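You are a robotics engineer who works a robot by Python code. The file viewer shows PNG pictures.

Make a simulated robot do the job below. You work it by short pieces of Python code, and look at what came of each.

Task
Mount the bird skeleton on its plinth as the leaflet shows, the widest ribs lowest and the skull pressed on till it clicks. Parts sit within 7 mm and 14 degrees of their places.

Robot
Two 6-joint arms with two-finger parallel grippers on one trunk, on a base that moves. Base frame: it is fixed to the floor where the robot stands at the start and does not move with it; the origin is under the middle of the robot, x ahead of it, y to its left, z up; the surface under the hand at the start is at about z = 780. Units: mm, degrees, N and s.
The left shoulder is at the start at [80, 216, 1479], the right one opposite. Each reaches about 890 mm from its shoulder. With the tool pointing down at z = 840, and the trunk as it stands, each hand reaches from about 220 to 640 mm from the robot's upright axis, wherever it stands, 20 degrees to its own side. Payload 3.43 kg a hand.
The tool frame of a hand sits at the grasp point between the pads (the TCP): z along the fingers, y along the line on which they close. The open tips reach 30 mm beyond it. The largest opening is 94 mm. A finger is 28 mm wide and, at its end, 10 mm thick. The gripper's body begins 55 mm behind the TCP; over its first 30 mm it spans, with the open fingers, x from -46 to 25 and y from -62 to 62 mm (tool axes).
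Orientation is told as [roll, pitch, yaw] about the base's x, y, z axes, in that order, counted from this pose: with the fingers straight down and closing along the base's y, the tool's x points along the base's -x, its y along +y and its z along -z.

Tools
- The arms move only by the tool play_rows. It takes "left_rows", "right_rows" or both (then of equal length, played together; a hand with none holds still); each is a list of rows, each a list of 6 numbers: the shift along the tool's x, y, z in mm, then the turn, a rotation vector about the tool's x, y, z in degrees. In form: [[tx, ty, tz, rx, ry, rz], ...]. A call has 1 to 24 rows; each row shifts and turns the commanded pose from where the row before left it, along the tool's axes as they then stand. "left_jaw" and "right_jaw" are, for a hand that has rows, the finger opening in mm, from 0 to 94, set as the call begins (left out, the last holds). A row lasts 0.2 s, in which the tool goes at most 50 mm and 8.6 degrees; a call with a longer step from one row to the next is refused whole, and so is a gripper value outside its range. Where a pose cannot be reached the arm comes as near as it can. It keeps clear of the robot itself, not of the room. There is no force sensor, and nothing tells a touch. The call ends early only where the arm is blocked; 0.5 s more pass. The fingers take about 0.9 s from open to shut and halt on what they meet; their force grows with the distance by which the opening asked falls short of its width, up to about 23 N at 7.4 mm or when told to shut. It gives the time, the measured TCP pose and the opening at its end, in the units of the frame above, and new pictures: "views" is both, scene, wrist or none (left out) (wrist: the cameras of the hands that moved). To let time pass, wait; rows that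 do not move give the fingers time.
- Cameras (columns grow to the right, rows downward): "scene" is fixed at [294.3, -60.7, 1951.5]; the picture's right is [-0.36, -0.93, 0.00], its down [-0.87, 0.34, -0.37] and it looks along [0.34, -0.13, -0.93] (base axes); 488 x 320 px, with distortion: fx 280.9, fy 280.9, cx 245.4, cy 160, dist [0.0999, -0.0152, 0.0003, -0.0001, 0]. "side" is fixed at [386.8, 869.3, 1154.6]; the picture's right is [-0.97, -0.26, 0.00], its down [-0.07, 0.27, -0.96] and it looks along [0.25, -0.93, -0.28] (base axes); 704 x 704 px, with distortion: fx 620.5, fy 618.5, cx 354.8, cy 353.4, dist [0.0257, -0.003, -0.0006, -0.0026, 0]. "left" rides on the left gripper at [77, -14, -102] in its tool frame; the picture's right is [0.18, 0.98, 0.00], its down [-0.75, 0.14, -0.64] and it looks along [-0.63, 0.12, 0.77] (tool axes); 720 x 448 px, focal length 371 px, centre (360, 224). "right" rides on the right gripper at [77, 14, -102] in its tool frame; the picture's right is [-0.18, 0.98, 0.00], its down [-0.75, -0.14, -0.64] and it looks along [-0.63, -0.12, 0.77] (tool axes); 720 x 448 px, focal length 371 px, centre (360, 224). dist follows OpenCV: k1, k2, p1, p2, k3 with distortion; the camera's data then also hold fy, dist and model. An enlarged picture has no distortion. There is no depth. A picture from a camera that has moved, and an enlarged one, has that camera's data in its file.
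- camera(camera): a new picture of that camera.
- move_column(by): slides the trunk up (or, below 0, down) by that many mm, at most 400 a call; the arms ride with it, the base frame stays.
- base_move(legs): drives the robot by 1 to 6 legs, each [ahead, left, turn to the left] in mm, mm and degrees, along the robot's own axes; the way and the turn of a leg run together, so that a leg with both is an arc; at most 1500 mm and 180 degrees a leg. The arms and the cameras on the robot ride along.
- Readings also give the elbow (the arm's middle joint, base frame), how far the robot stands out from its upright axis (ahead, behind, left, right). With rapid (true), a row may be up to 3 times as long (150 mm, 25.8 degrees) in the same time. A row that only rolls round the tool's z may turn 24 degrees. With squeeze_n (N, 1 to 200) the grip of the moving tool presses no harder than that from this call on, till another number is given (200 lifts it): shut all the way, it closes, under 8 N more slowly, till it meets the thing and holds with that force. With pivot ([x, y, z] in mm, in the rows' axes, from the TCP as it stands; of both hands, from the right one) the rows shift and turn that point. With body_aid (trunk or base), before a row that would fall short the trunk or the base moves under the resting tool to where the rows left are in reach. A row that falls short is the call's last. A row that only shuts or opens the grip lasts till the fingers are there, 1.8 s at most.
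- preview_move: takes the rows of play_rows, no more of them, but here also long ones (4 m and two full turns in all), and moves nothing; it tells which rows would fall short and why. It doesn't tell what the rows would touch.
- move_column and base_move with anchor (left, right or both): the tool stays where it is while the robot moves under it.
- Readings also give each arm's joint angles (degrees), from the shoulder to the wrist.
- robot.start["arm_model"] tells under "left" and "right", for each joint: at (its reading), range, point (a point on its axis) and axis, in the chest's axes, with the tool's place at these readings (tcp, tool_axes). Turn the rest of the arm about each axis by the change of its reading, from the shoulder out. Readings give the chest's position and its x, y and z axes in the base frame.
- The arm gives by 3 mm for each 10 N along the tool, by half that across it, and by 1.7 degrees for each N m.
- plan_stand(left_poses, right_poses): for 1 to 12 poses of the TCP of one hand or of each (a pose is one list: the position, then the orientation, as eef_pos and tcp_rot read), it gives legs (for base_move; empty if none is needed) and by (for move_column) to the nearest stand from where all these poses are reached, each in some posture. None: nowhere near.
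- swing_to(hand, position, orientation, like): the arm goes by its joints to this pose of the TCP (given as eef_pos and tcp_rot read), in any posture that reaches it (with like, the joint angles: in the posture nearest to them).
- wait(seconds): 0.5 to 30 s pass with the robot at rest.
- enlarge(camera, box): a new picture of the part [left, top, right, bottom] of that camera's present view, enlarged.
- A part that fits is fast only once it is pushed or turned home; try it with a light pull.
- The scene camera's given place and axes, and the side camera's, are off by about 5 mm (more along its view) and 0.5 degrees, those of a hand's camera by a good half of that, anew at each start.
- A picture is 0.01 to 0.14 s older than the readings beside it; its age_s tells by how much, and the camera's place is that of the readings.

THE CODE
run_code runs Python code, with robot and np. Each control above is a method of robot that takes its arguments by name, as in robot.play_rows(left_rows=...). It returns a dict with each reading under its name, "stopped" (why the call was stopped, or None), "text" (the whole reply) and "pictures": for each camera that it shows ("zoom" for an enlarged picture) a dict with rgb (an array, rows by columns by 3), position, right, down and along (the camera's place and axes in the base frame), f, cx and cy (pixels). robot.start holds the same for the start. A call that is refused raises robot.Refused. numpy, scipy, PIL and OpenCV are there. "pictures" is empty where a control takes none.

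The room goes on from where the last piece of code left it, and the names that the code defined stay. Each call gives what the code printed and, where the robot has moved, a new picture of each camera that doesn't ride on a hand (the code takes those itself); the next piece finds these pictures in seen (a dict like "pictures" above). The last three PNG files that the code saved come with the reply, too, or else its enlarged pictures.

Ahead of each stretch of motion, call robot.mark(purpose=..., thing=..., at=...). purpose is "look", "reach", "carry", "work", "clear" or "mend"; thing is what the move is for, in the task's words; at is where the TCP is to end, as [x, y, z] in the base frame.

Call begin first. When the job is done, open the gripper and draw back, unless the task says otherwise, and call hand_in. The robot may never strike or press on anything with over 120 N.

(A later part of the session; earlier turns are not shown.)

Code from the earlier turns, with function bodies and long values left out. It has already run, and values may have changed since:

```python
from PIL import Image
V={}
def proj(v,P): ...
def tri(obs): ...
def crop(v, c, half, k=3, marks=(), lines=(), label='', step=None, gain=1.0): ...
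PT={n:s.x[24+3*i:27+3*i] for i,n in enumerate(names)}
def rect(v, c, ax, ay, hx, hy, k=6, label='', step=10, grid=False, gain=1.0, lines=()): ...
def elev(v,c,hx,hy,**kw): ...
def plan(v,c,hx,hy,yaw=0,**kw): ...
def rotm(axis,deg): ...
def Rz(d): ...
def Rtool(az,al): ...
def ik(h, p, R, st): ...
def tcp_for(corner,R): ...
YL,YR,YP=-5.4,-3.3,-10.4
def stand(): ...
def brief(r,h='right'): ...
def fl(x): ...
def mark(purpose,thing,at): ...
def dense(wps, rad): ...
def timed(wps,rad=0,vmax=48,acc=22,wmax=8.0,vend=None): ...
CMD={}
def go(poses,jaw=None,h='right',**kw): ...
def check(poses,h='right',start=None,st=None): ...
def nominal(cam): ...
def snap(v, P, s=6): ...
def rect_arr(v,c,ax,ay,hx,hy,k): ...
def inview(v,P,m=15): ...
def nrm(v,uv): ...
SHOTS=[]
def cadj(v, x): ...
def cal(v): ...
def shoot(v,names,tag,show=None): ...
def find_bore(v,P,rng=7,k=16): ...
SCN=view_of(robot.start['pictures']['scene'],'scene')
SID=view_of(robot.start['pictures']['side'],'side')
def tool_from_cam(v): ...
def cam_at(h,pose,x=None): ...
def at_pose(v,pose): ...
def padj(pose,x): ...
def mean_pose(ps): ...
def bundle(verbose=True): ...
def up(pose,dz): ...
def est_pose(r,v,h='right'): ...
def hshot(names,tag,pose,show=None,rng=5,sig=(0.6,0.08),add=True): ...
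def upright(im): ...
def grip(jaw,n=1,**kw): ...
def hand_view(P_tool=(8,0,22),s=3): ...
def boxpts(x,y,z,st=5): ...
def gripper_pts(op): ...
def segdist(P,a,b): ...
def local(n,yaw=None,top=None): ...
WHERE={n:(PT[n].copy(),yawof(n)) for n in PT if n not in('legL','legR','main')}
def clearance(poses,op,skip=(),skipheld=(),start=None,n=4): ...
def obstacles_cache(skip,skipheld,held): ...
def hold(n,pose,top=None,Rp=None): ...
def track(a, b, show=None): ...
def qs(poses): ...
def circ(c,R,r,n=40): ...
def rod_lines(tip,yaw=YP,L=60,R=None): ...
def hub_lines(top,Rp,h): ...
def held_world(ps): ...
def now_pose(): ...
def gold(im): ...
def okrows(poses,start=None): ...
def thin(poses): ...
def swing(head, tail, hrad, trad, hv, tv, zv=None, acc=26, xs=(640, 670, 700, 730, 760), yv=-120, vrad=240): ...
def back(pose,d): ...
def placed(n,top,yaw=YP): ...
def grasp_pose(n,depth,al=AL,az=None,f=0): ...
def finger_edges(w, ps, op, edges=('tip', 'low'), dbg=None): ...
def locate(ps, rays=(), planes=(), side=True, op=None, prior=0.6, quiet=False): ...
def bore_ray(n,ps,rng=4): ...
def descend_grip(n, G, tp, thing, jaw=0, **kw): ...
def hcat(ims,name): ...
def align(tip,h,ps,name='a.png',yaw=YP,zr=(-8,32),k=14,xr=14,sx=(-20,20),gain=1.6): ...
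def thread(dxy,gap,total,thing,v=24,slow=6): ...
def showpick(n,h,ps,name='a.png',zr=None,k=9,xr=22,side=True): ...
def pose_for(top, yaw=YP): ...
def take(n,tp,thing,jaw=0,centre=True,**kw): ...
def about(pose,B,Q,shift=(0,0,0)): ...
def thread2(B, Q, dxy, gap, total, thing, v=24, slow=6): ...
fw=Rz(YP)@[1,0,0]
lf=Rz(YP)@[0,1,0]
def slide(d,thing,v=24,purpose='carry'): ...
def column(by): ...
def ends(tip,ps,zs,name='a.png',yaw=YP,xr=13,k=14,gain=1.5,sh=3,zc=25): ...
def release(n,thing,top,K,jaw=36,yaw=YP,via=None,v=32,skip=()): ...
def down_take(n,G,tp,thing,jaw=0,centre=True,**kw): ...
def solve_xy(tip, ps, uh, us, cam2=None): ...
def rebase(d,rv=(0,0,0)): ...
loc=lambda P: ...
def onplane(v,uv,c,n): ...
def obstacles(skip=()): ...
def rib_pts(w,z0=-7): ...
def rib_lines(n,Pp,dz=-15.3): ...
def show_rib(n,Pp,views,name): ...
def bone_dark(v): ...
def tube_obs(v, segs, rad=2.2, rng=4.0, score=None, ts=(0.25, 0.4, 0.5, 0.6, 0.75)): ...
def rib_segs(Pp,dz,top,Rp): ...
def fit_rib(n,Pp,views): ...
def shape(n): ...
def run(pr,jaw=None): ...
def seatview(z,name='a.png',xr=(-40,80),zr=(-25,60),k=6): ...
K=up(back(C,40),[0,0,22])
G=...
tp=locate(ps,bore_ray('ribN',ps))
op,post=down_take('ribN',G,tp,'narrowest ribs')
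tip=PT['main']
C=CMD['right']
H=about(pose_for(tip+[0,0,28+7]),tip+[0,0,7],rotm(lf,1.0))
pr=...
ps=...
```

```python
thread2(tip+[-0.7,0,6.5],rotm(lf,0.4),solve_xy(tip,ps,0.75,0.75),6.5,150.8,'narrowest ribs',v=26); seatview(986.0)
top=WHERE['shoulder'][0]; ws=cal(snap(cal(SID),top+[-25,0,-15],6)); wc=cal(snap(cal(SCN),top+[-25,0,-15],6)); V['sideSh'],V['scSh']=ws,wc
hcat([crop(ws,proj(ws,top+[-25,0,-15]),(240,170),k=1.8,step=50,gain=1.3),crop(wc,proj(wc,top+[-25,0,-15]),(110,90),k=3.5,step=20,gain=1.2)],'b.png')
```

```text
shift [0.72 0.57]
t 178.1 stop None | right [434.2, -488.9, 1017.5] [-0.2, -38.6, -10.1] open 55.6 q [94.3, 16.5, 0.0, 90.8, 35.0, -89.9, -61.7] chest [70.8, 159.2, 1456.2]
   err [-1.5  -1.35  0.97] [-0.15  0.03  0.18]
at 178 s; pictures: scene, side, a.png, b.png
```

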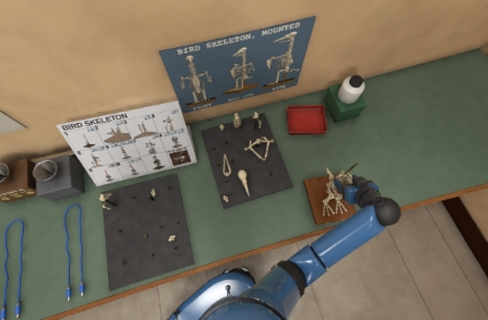

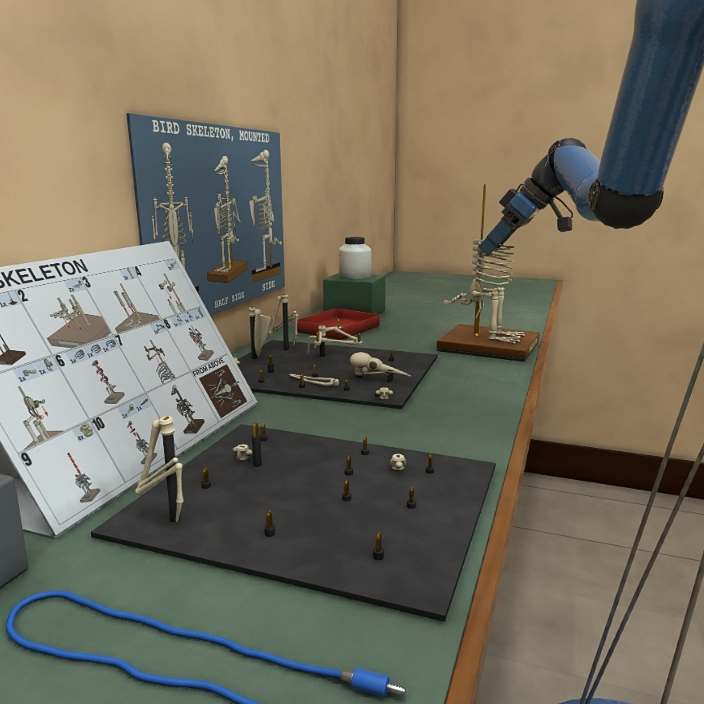

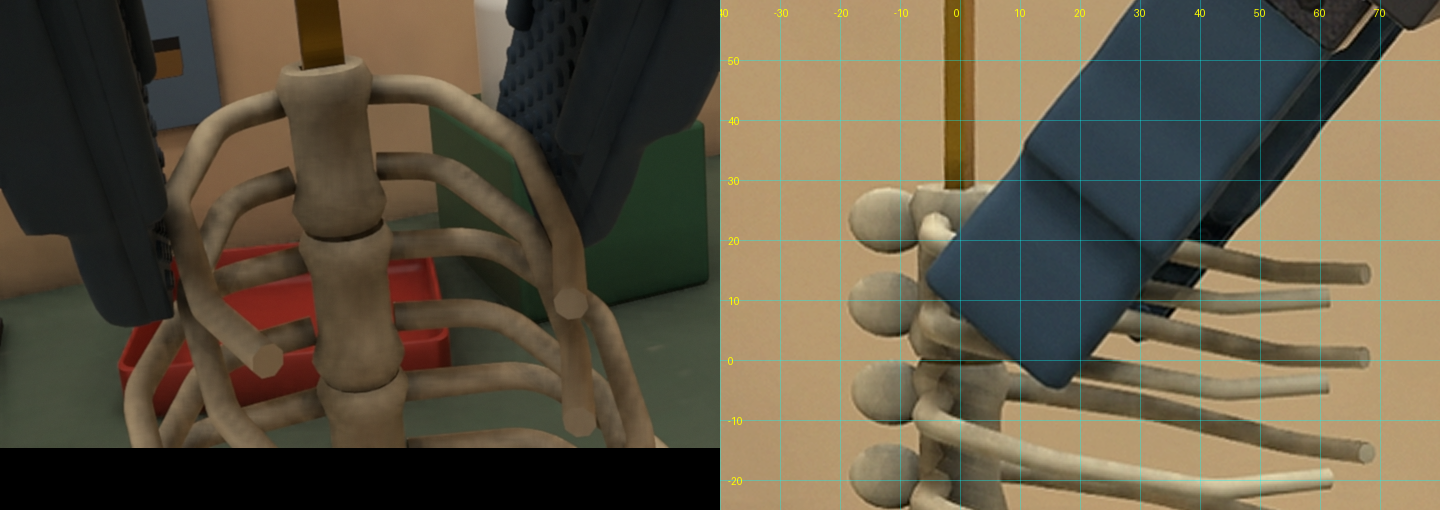

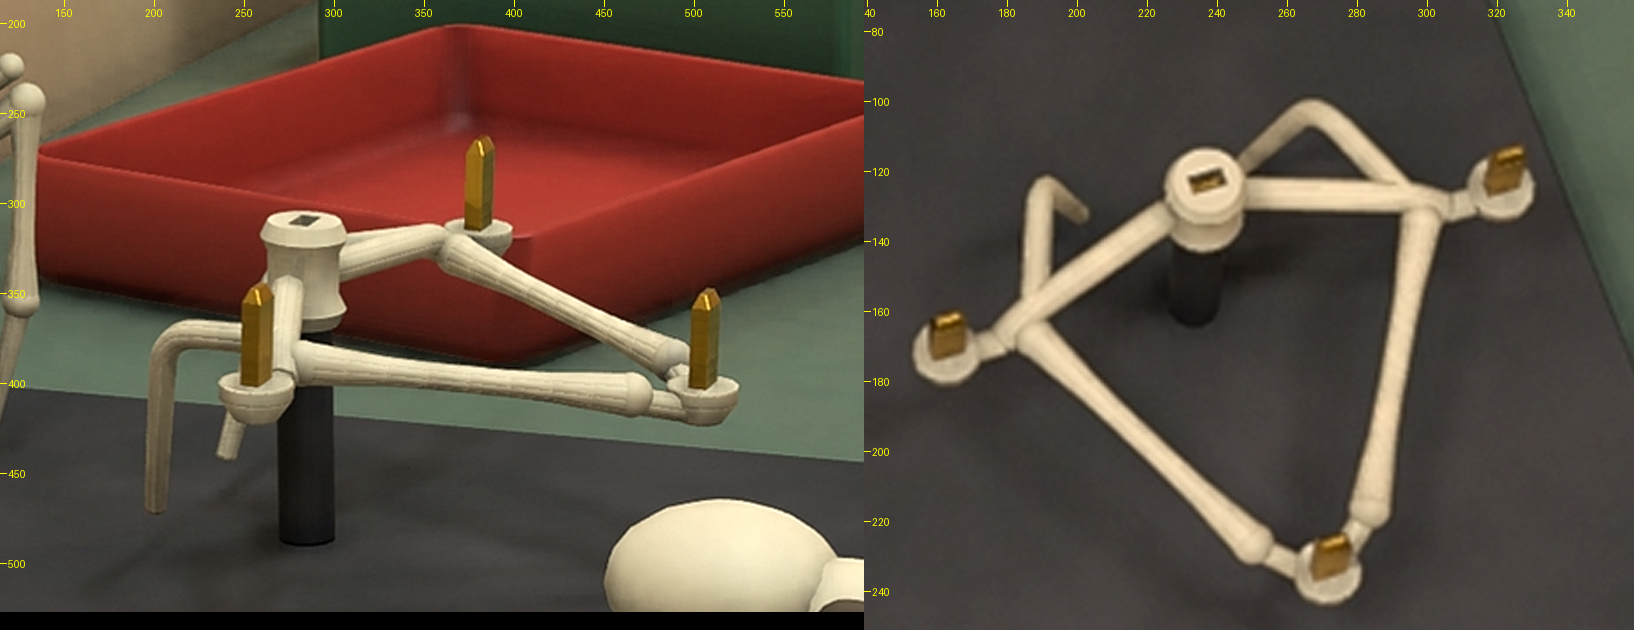

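```python
ws,wc=V['sideSh'],V['scSh']; top=WHERE['shoulder'][0]; Q=Rz(-3.1); loc=lambda P: Q.T@(P-top)
for nm,a,b in (('pinL',(258,345),(163,161.5)),('baseL',(256,398),(162.5,171)),('pinR',(382,263),(324.5,114)),('baseR',(380,313),(321.5,124.5)),('pinF',(507,348),(273.5,225)),('baseF',(505,401),(272,234.5)),('juncL',(272,385),(183,165)),('strutL',(275,345),(226,132)),('strutR',(305,330),(248,126)),('juncR',(357,318),(298,127)),('ballL',(466,406),(250,226.5)),('ballR',(488,383),(284,216)),('corL',(285,388),(188,167)),('bendL',(207,375),(190,125)),('endL',(201,470),(202,132))):
    P,e=tri([(ws,a),(wc,b)]); print(nm,loc(P),e)
w=at_pose(V['r1shoulder'],[s for s in SHOTS if s['tag']=='r1'][0]['pose'])
hcat([plan(w,top-[0,0,10],45,(-25,25),yaw=-3.1,k=8,grid=True,gain=1.3),elev(ws,top,(-30,30),(-45,8),k=9,grid=True,step=5,gain=1.3)],'a.png')
```

```text
pinL [-14.    59.92   3.4 ] [0.14, 0.14]
baseL [-13.17  60.03 -14.5 ] [0.01, 0.01]
pinR [-14.15 -60.78   3.74] [0.06, 0.06]
baseR [-13.5  -60.44 -14.48] [0.06, 0.06]
pinF [-79.61  -0.17  -7.13] [0.2, 0.2]
baseF [-79.16  -0.33 -25.67] [0.07, 0.07]
juncL [-13.12  44.75 -14.12] [0.26, 0.26]
strutL [  0.22   7.78 -10.55] [0.02, 0.02]
strutR [-2.81 -8.67 -8.44] [1.7, 1.7]
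juncR [-11.06 -43.14 -12.38] [0.06, 0.06]
ballL [-69.28  12.65 -24.75] [0.28, 0.28]
ballR [-69.19 -12.71 -23.41] [0.09, 0.09]
corL [-15.79  41.5  -15.53] [0.39, 0.39]
bendL [ 16.31  29.58 -16.9 ] [0.04, 0.04]
endL [ 24.71  16.57 -54.48] [0.05, 0.05]
at 178 s; pictures: a.png
```

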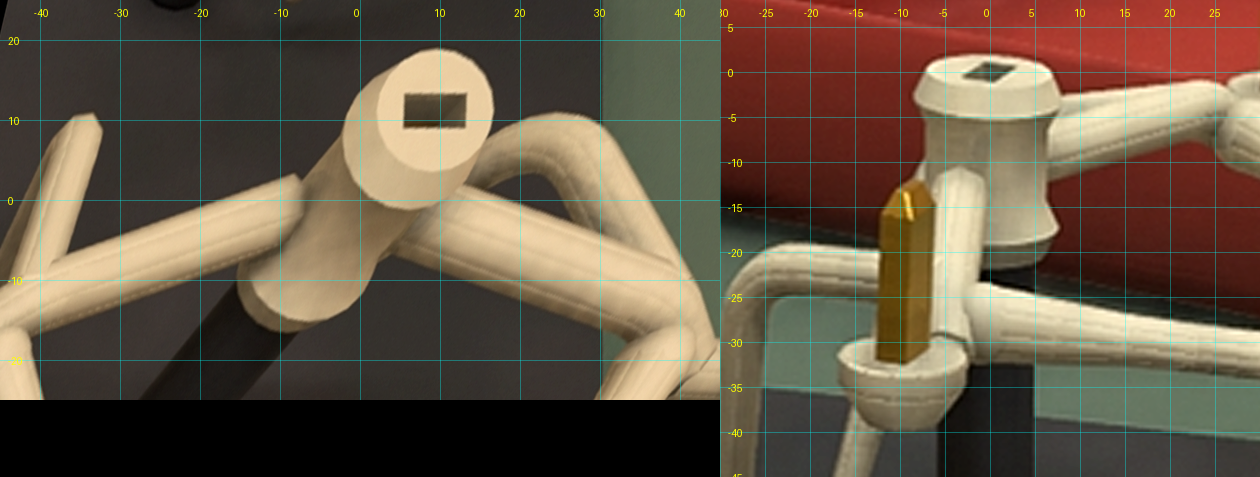

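```python
_shape3=shape
def shape(n):
    if n=='shoulder':
        C_=[((0,0,-8.3),(0,0,-11.4),8.5),((0,0,-4),(0,0,-4),7),((-79,0,-27),(-79,0,-27),6.5),((-79,0,-25),(-79,0,-10),3.5)]
        for s in(1,-1): C_+=[((0,s*7,-10.2),(-13,s*45,-13.7),3.2),((-13,s*45,-14),(-13.3,s*60,-17),3),((-13.3,s*60,-16),(-13.3,s*60,-16),6.5),((-13.3,s*60.2,-14),(-13.3,s*60.2,0),3.5),((-15.8,s*41.5,-15.5),(-69,s*12.7,-24),4.5),((-11,s*41,-14),(16.3,s*29.6,-17),2.8),((16.3,s*29.6,-17),(24.7,s*16.6,-54.5),2.6)]
        return C_
    return _shape3(n)
WHERE['shoulder']=(WHERE['shoulder'][0],-3.1); WHERE['skull']=(np.array([655,-183,812.]),-3.3)
rebase([-0.8,-0.6,0.3],[-0.15,0,0.1])
C=CMD['right']; K=up(back(C,40),[0,0,22]); release('ribN','narrowest ribs',np.r_[PT['main'][:2],1014.0],K,jaw=72,v=30)
G=grasp_pose('shoulder',7.2,al=45); H=up(G,30)
pr=swing([K,up(K,[15,110,0])],[up(G,[-25,0,95]),H],[70],[(110,35)],[45],[28],zv=985,yv=-280,xs=(600,640))
clearance(pr+[G],32)
if pr:
    mark('reach','shoulder girdle',H[0]); r=go(pr,jaw=32); ps=now_pose(); tp=locate(ps,bore_ray('shoulder',ps)); showpick('shoulder',19.7,tp,k=12)
```

```text
clear: [('finger', 'ribN', 7.8), ('finger', 'ribM', 7.9)]
t 180.5 stop None | right [410.4, -482.6, 1071.4] [-0.4, -38.5, -10.1] open 72.4 q [97.1, 17.2, 0.0, 99.6, 36.3, -99.2, -58.3] chest [70.9, 159.3, 1456.2]
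   err [0.05 1.   1.32] [-0.14  0.15 -0.05]
via None rows 14
  clear: [('finger', 'shoulder', 1.5), ('finger', 'post shoulder', 12.0), ('finger', 'main', 23.9)]
t 183.8 stop None | right [752.7, -300.7, 906.1] [0.2, -45.1, -3.2] open 32.5 q [51.1, 22.4, 0.0, 59.0, 31.1, -45.2, -46.1] chest [71.0, 159.3, 1456.2]
   err [0.17 0.29 1.9 ] [ 0.14 -0.11  0.04]
  reading [0.17 0.29 1.9 ] camera [0.45 1.49 0.74] rot [ 0.14 -0.11  0.04] [ 0.14 -0.08  0.  ]
  bore shoulder [-1.51  0.51  0.  ] -2.4 [7.61 4.27] 0.13
  side edges [('tip', -0.9, 0.29), ('low', -0.75, 1.15)]
  located: from estimate [-0.13 -0.22  0.85] from command [0.08 0.37 1.73] misfit 1.4
at 184 s; pictures: scene, side, a.png
```

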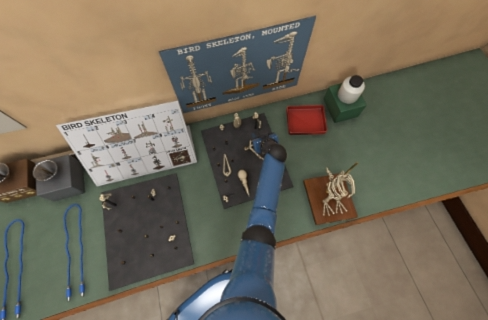

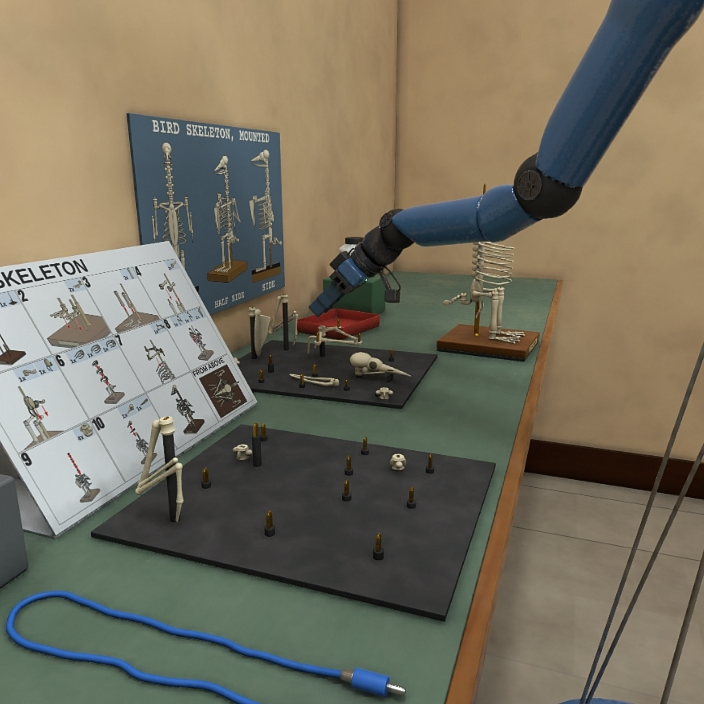

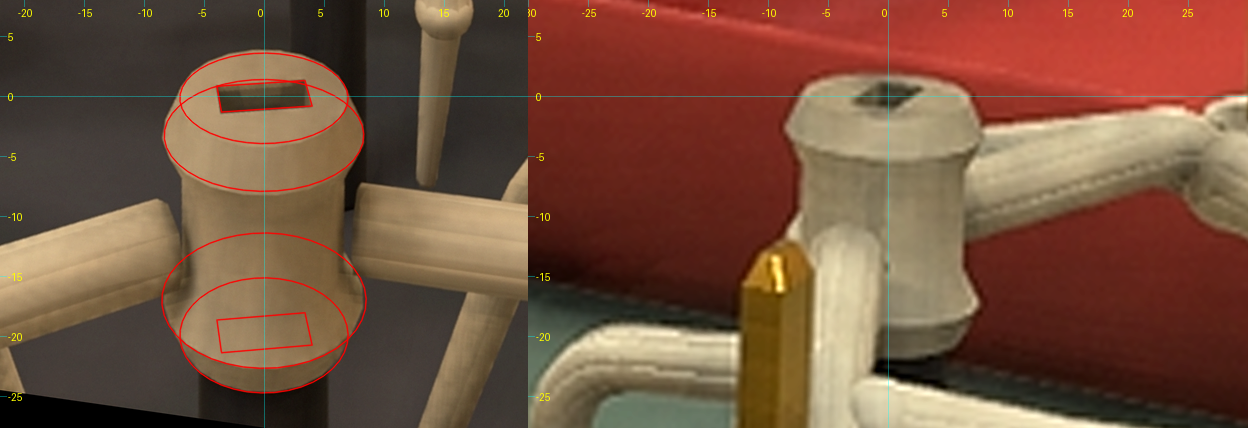

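```python
G=grasp_pose('shoulder',8.0,al=45)
op,post=down_take('shoulder',G,tp,'shoulder girdle')
if 13<op<17:
    C=CMD['right']; mark('carry','shoulder girdle',C[0]+[0,0,16]); go(timed([C,up(C,16)],vmax=10,acc=8))
    b=hand_view(); top=WHERE['shoulder'][0]+[0,0,16]
    hcat([upright(Image.fromarray(b['rgb'])),elev(cal(snap(cal(SID),top+[-25,0,-15],6)),top,(-45,85),(-65,10),k=6,grid=True,gain=1.3)],'a.png'); post=b
```

```text
t 184.8 stop None | right [752.8, -300.7, 873.8] [0.1, -45.1, -3.2] open 32.5 q [51.1, 25.2, 0.0, 48.3, 36.1, -38.6, -52.7] chest [71.2, 159.2, 1456.2]
   err [0.35 0.66 2.13] [ 0.07 -0.1  -0.03]
t 185.6 stop None | right [752.6, -301.0, 873.0] [0.1, -45.1, -3.2] open 14.6 q [51.1, 25.0, 0.0, 48.6, 36.0, -38.6, -52.7] chest [70.9, 159.4, 1456.2]
   err [0.15 0.36 1.33] [ 0.07 -0.1  -0.03]
held shoulder [ 8.34 -0.   24.34]
t 186.6 stop None | right [751.9, -301.9, 888.9] [0.1, -45.1, -3.2] open 14.6 q [51.2, 23.6, 0.0, 53.9, 33.4, -41.9, -49.2] chest [71.0, 159.4, 1456.2]
   err [-0.55 -0.54  1.23] [ 0.07 -0.1  -0.03]
at 187 s; pictures: scene, side, b.png, a.png
```

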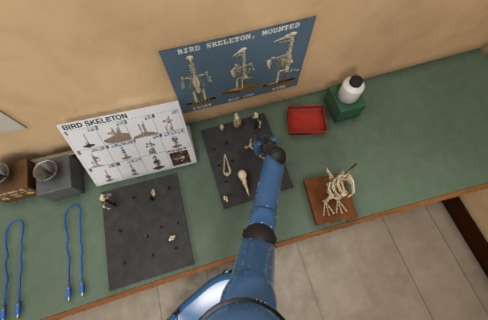

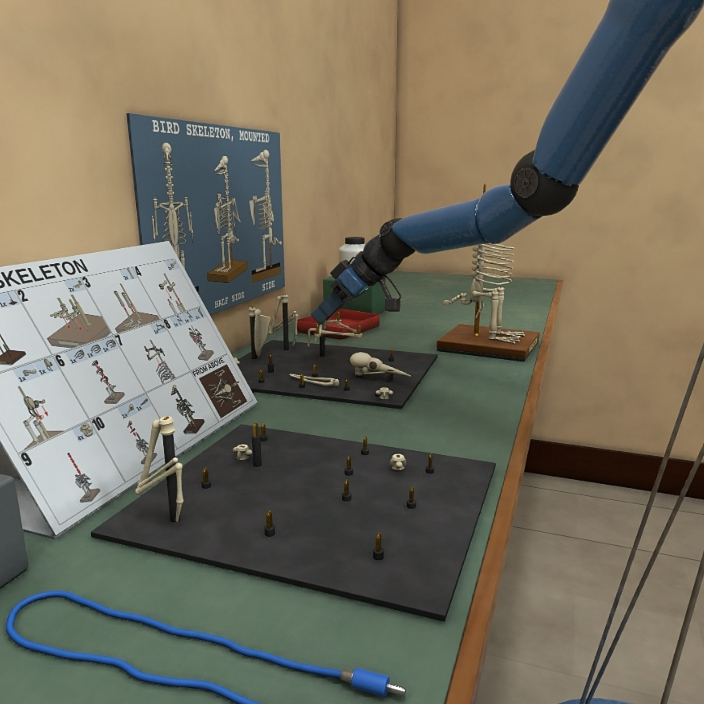

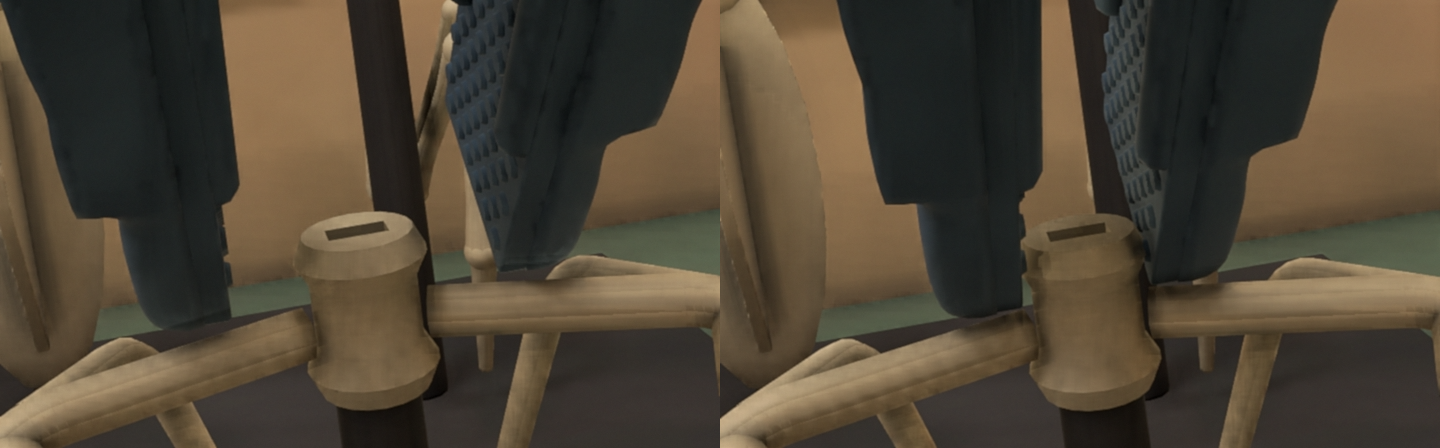

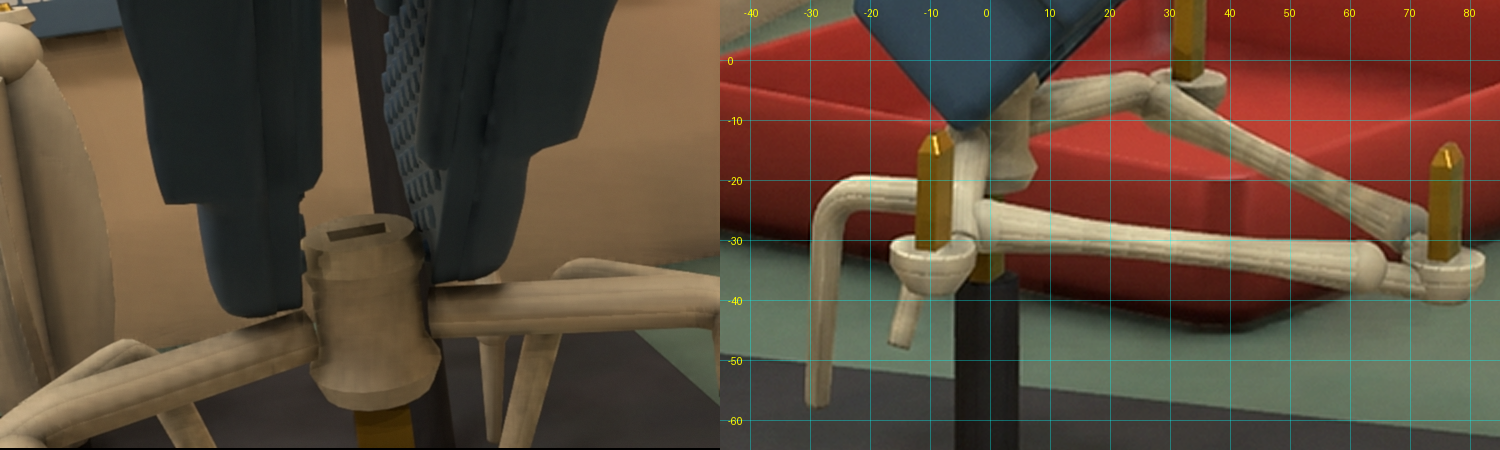

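```python
tip=PT['main']; C=CMD['right']; H=about(pose_for(tip+[0,0,19.7+7]),tip+[0,0,7],rotm(lf,1.3))
pr=swing([C,up(C,110)],[up(H,[130,60,24]),up(H,22),H],[(70,110)],[90,(30,12)],[40],[42,18],zv=1100,yv=-330,xs=(660,700),acc=24)
if pr:
    clearance(pr,op,skipheld=('shoulder',))
    mark('carry','shoulder girdle',H[0]); r=run(pr); ps=now_pose()
    ends(tip,ps,((-6,32),),zc=15,xr=22,k=13)
    elev(cal(snap(cal(SID),tip+[-25,0,10],6)),tip,(-45,85),(-35,35),k=8,grid=True,gain=1.3).save('b.png')
```

```text
via None rows 15
  clear: [('held', 'main', 6.3), ('finger', 'post shoulder', 10.0), ('finger', 'main', 19.4), ('held', 'mat', 23.0)]
t 189.9 stop None | right [455.8, -493.0, 1180.3] [0.1, -43.8, -10.4] open 14.6 q [93.6, 26.2, 0.0, 105.0, 41.1, -105.6, -45.5] chest [71.3, 159.3, 1456.2]
   err [ 0.37 -1.13  0.16] [ 0.05 -0.11  0.07]
  reading [ 0.37 -1.13  0.16] camera [-0.19  0.33 -0.08] rot [ 0.05 -0.11  0.07] [ 0.12 -0.04  0.11]
at 190 s; pictures: scene, side, a.png, b.png
```

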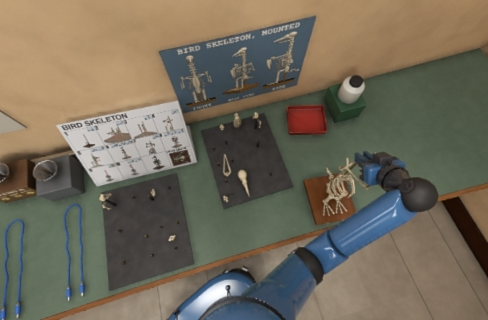

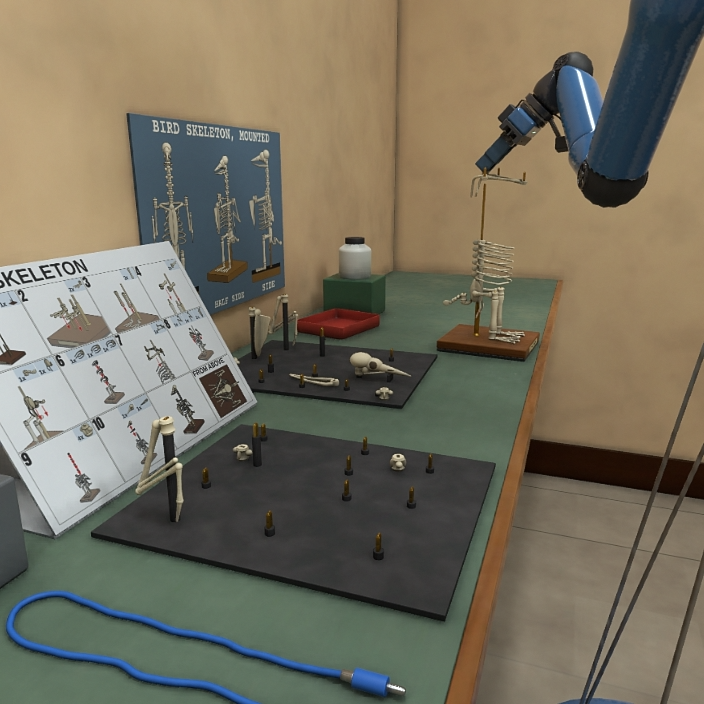

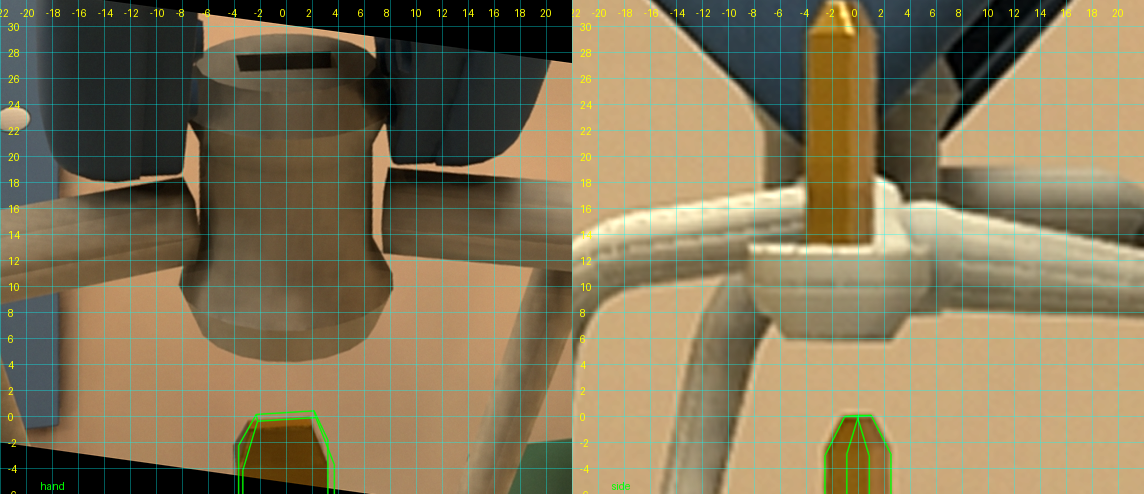

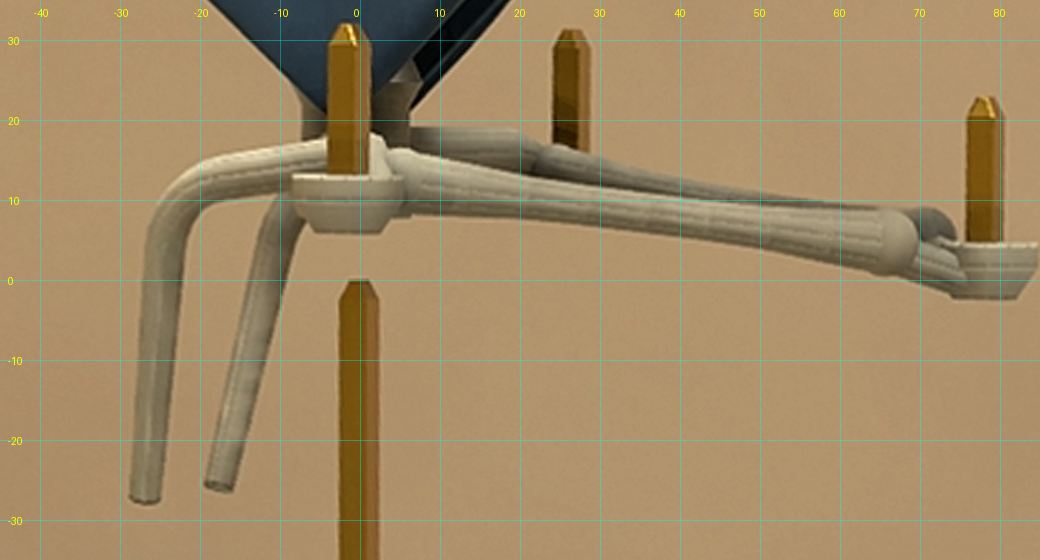

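```python
thread2(tip+[0.4,0,7.7],np.eye(3),solve_xy(tip,ps,0.35,-0.45),7.7,123.9,'shoulder girdle',v=24); seatview(1014.0,xr=(-40,95))
for n,nm in (('wingA','b.png'),('wingB','c.png')):
    top=WHERE[n][0]; ws=cal(snap(cal(SID),top+[5,0,-50],4 if n=='wingA' else 6)); wc=cal(snap(cal(SCN),top+[5,0,-50],6)); V['side'+n],V['sc'+n]=ws,wc
    hcat([crop(ws,proj(ws,top+[5,0,-52]),(170,270),k=1.4,step=50,gain=1.3),crop(wc,proj(wc,top+[5,0,-50]),(70,75),k=5,step=10,gain=1.2)],nm)
```

```text
shift [-0.48  0.51]
t 192.1 stop None | right [456.1, -492.3, 1056.8] [0.1, -43.8, -10.3] open 14.6 q [93.6, 17.9, 0.0, 93.6, 39.3, -90.5, -58.3] chest [71.0, 159.2, 1456.2]
   err [ 1.15 -0.94  0.56] [ 0.05 -0.11  0.17]
at 192 s; pictures: scene, side, a.png, b.png, c.png
```

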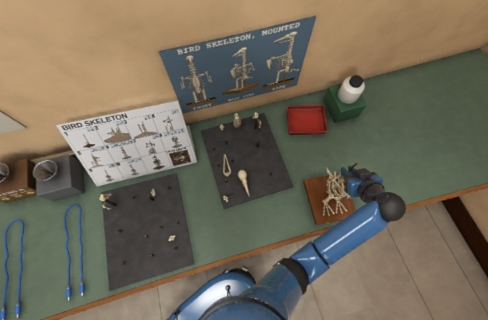

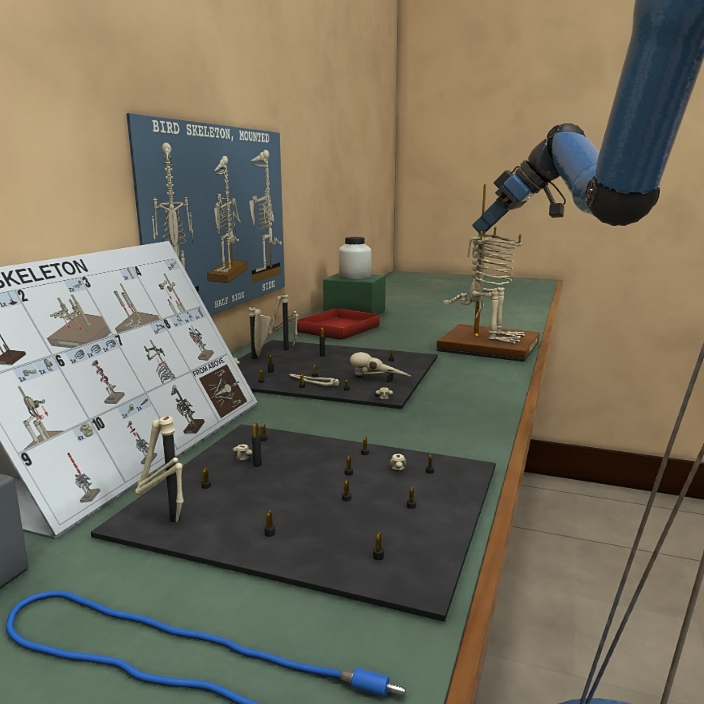

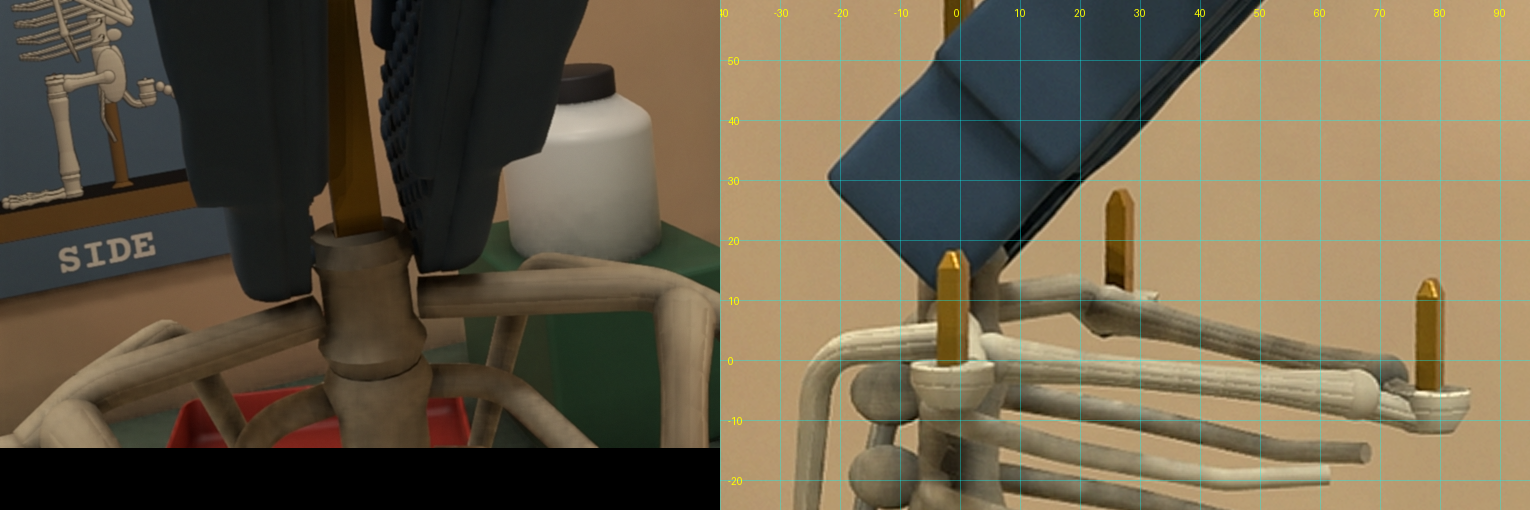

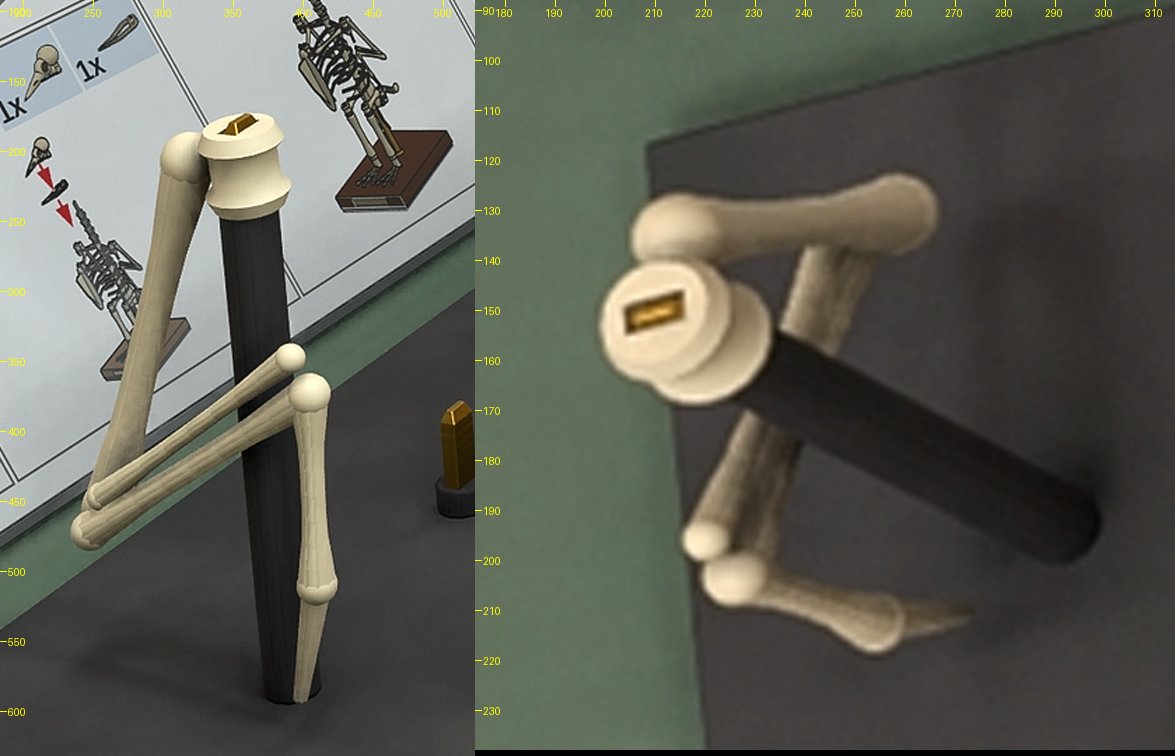

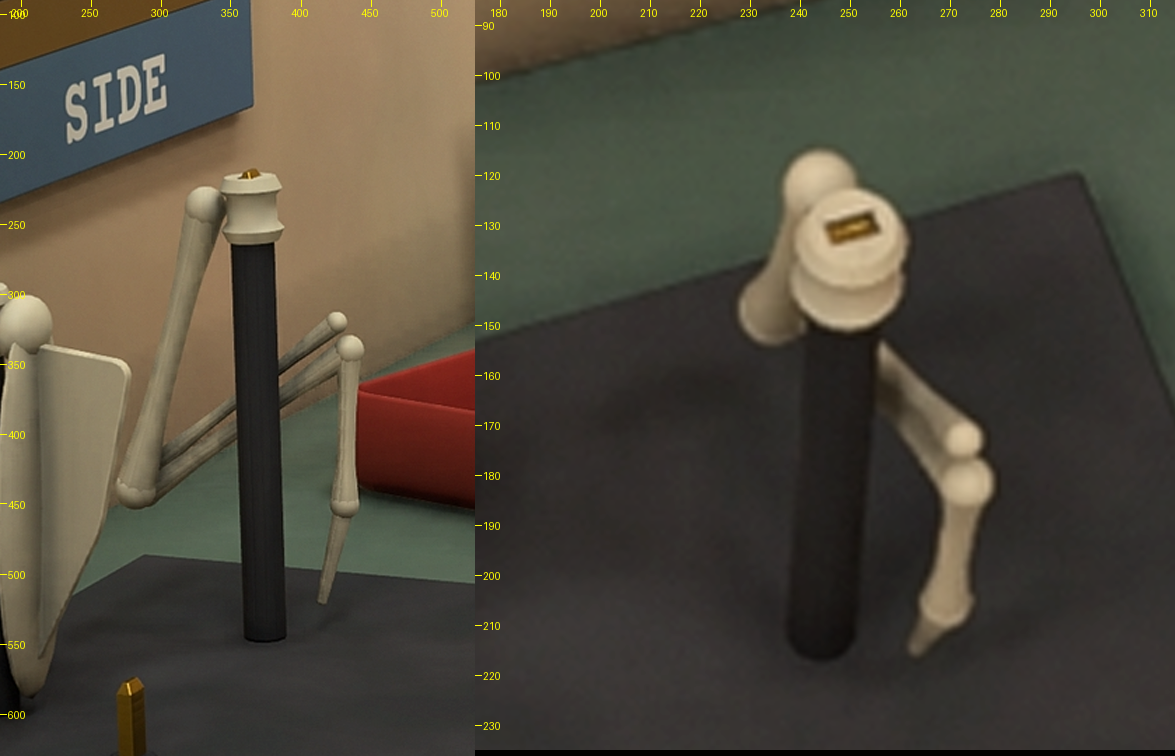

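```python
for n,L in (('wingA',(('head',(316,205),(214.5,135)),('rad',(391,346),(220,196)),('ulna',(405,372),(226,203.5)),('wrist',(410,512),(254,212.5)),('tip',(399,592),(273,211)))),('wingB',(('head',(332,236),(244,122)),('elbow',(283,441),(234,147)),('rad',(426,319),(272.5,172.5)),('ulna',(436,338),(273.5,181.5)),('wrist',(431,452),(269,206)),('tip',(416,520),(263,216))))):
    top,yaw=WHERE[n]
    for nm,a,b in L:
        P,e=tri([(V['side'+n],a),(V['sc'+n],b)]); print(n,nm,Rz(yaw).T@(P-top),e)
C=CMD['right']; K=up(back(C,45),[0,0,18]); release('shoulder','shoulder girdle',np.r_[PT['main'][:2],1033.7],K,jaw=32,v=30)
top=WHERE['breast'][0]; ws=cal(snap(cal(SID),top+[-10,0,-45],6)); wc=cal(snap(cal(SCN),top+[-10,0,-30],6)); V['sidebr'],V['scbr']=ws,wc
a=rect(ws,top,Rz(-3)@[-1,0,0],[0,0,1],(-15,45),(-105,8),k=6,grid=True,gain=1.4); b=plan(wc,top-[0,0,9],25,(-55,15),yaw=-3,k=8,grid=True,step=5,gain=1.2)
tp0=np.r_[PT['main'][:2],1033.7]; ws=cal(snap(cal(SID),tp0+[-30,0,0],6)); wc=cal(snap(cal(SCN),tp0+[-30,0,0],6)); V['sideP'],V['scP']=ws,wc
hcat([a,b],'a.png')
PIN={'L':tp0+Rz(YP)@[-14,60.3,3.7],'R':tp0+Rz(YP)@[-14,-60.3,3.7],'F':tp0+Rz(YP)@[-79.6,0,-7.0]}
hcat([crop(w,proj(w,PIN[k]),22,k=6,lines=[(proj(w,l),(0,255,0)) for l in rod_lines(PIN[k],YP,18)],label=k,gain=1.3) for w in (ws,wc) for k in PIN],'b.png')
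```

```text
wingA head [12.64 -0.29 -8.21] [0.16, 0.16]
wingA rad [-16.98  12.51 -38.04] [0.0, 0.0]
wingA ulna [-20.44  12.23 -44.98] [0.02, 0.02]
wingA wrist [-17.69  12.07 -86.13] [0.27, 0.27]
wingA tip [ -10.98   10.45 -112.55] [0.1, 0.1]
wingB head [12.22  0.13 -7.85] [0.14, 0.14]
wingB elbow [ 36.13  -2.95 -84.38] [0.52, 0.52]
wingB rad [-16.8  -12.97 -38.26] [0.22, 0.22]
wingB ulna [-20.57 -12.77 -44.83] [0.17, 0.17]
wingB wrist [-17.79 -12.35 -86.59] [0.01, 0.01]
wingB tip [ -12.01  -10.74 -111.87] [0.08, 0.08]
  clear: [('finger', 'shoulder', 0.1), ('finger', 'main', 12.1), ('body', 'main', 13.7), ('finger', 'ribN', 14.5)]
t 194.7 stop None | right [423.8, -486.4, 1107.7] [0.1, -43.8, -10.4] open 31.6 q [97.2, 18.9, 0.0, 101.8, 41.2, -99.5, -54.9] chest [71.1, 159.2, 1456.2]
   err [-0.57 -0.65  0.93] [ 0.05 -0.11  0.07]
at 195 s; pictures: scene, side, a.png, b.png
```

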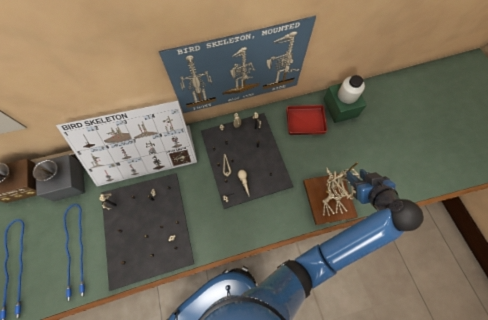

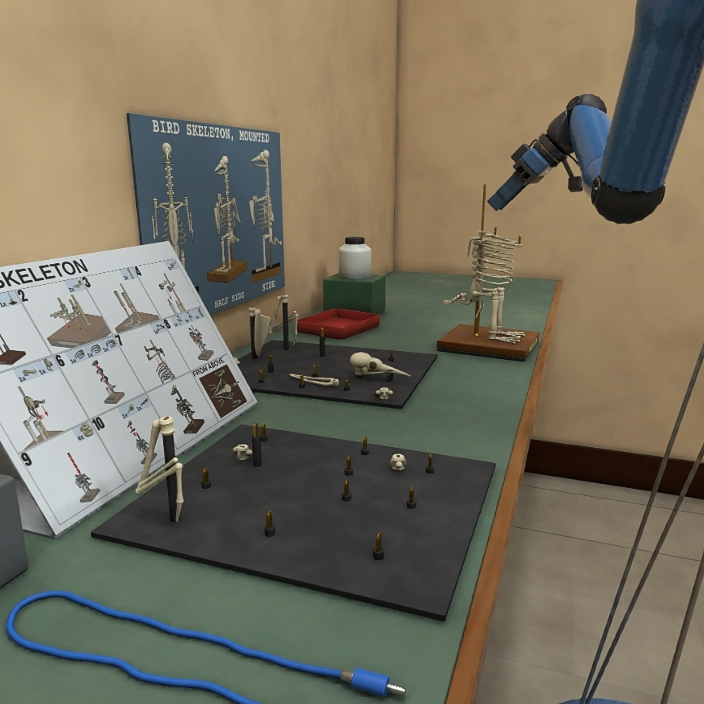

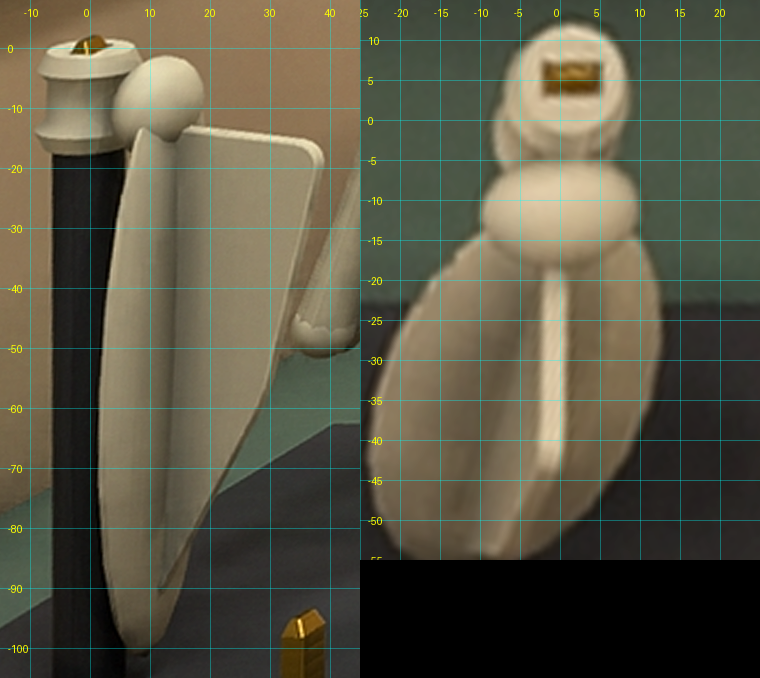

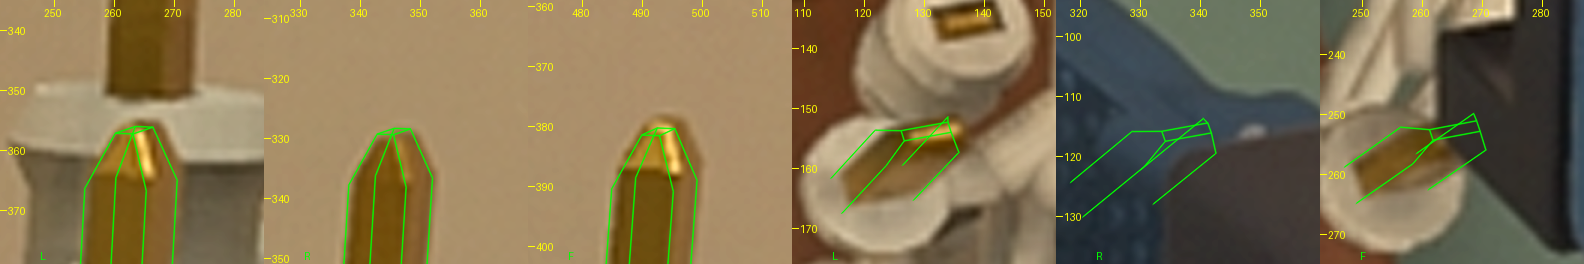

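```python
_shape4=shape
def shape(n):
    if n.startswith('wing'):
        s=1 if n=='wingA' else -1
        return [((0,0,-8.3),(0,0,-8.4),8.3),((12.5,0,-8),(36,s*3,-84),5.6),((33,s*10,-78),(-17,s*12.7,-38),2.7),((36,s*10,-85),(-20.5,s*12.5,-45),3.7),((-20.5,s*12.5,-45),(-17.7,s*12.2,-86),3.5),((-17.7,s*12.2,-86),(-11.5,s*10.6,-112),2.2)]
    if n=='breast':
        return [((0,0,-8.3),(0,0,-8.4),8.3),((-11.5,-2.7,-8.5),(-11.5,2.7,-8.5),7),((-11,0,-16),(-9,0,-98),4),((-11,14,-40),(-10,14,-75),4),((-11,-14,-40),(-10,-14,-75),4),((-14,0,-16),(-36,0,-18),2),((-36,0,-18),(-28,0,-58),2),((-28,0,-58),(-12,0,-90),2)]
    return _shape4(n)
for k in PIN: PIN[k]=PIN[k]+[0,0,0.4]
WHERE['wingB']=(WHERE['wingB'][0],-3.3); K=CMD['right']
G=grasp_pose('wingB',16.3,al=43); H=up(G,28); H2=up(H,36); s3=stand(); s4=(*s3[:3],s3[3]-36)
print(ik('right',*G,s4)['D'],ik('right',*grasp_pose('breast',15.5,al=45,f=4),s4)['D'])
R_=Rtool(YP,43)
for y in (40,0,-40,-76): print(ik('right',tcp_for(np.r_[PT['main'][:2],1146]-58*fw+y*lf,R_),R_,s4)['q'])
pr=swing([K,up(K,[10,110,0])],[up(H2,[-25,0,45]),H2],[70],[(130,30)],[45],[28],zv=1050,yv=-280,xs=(600,640))
clearance(pr+[H,G],34)
if pr:
    mark('reach','wing',G[0]); r=go(pr,jaw=34); column(-36); ps=now_pose(); tp=locate(ps); showpick('wingB',16.6,tp,k=12)
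```

```text
668.5022775576235 680.1459764927564
[  99.97   20.38  120.49   49.29 -113.    -40.86]
[ 101.57   24.96  112.53   49.17 -111.58  -44.36]
[ 102.91   29.71  103.97   48.81 -109.79  -48.09]
[ 103.94   34.21   95.63   48.34 -107.82  -51.67]
via None rows 14
  clear: [('finger', 'wingB', 8.7), ('finger', 'main', 9.4), ('finger', 'post wingB', 13.0)]
t 198.0 stop None | right [841.8, -326.0, 986.5] [0.2, -47.1, -3.3] open 33.7 q [48.4, 38.0, 0.0, 46.6, 29.4, -45.1, -41.7] chest [71.0, 159.2, 1456.2]
   err [0.63 0.23 1.5 ] [ 0.13 -0.11  0.15]
t 199.1 stop None | right [841.8, -326.5, 951.7] [0.2, -47.1, -3.4] open 33.7 q [48.5, 38.1, 0.0, 46.2, 29.6, -44.8, -41.9] chest [70.5, 159.5, 1419.8]
   err [ 0.63 -0.27  2.7 ] [ 0.13 -0.11  0.05]
  reading [ 0.63 -0.27  2.7 ] camera [ 0.28 -0.26  2.17] rot [ 0.13 -0.11  0.05] [ 0.19 -0.08  0.04]
  side edges [('tip', 1.3, 1.14), ('low', -0.53, 0.26)]
  located: from estimate [ 0.58  0.16 -0.  ] from command [ 0.89 -0.02  1.62] misfit 1.0
at 199 s; pictures: scene, side, a.png
```

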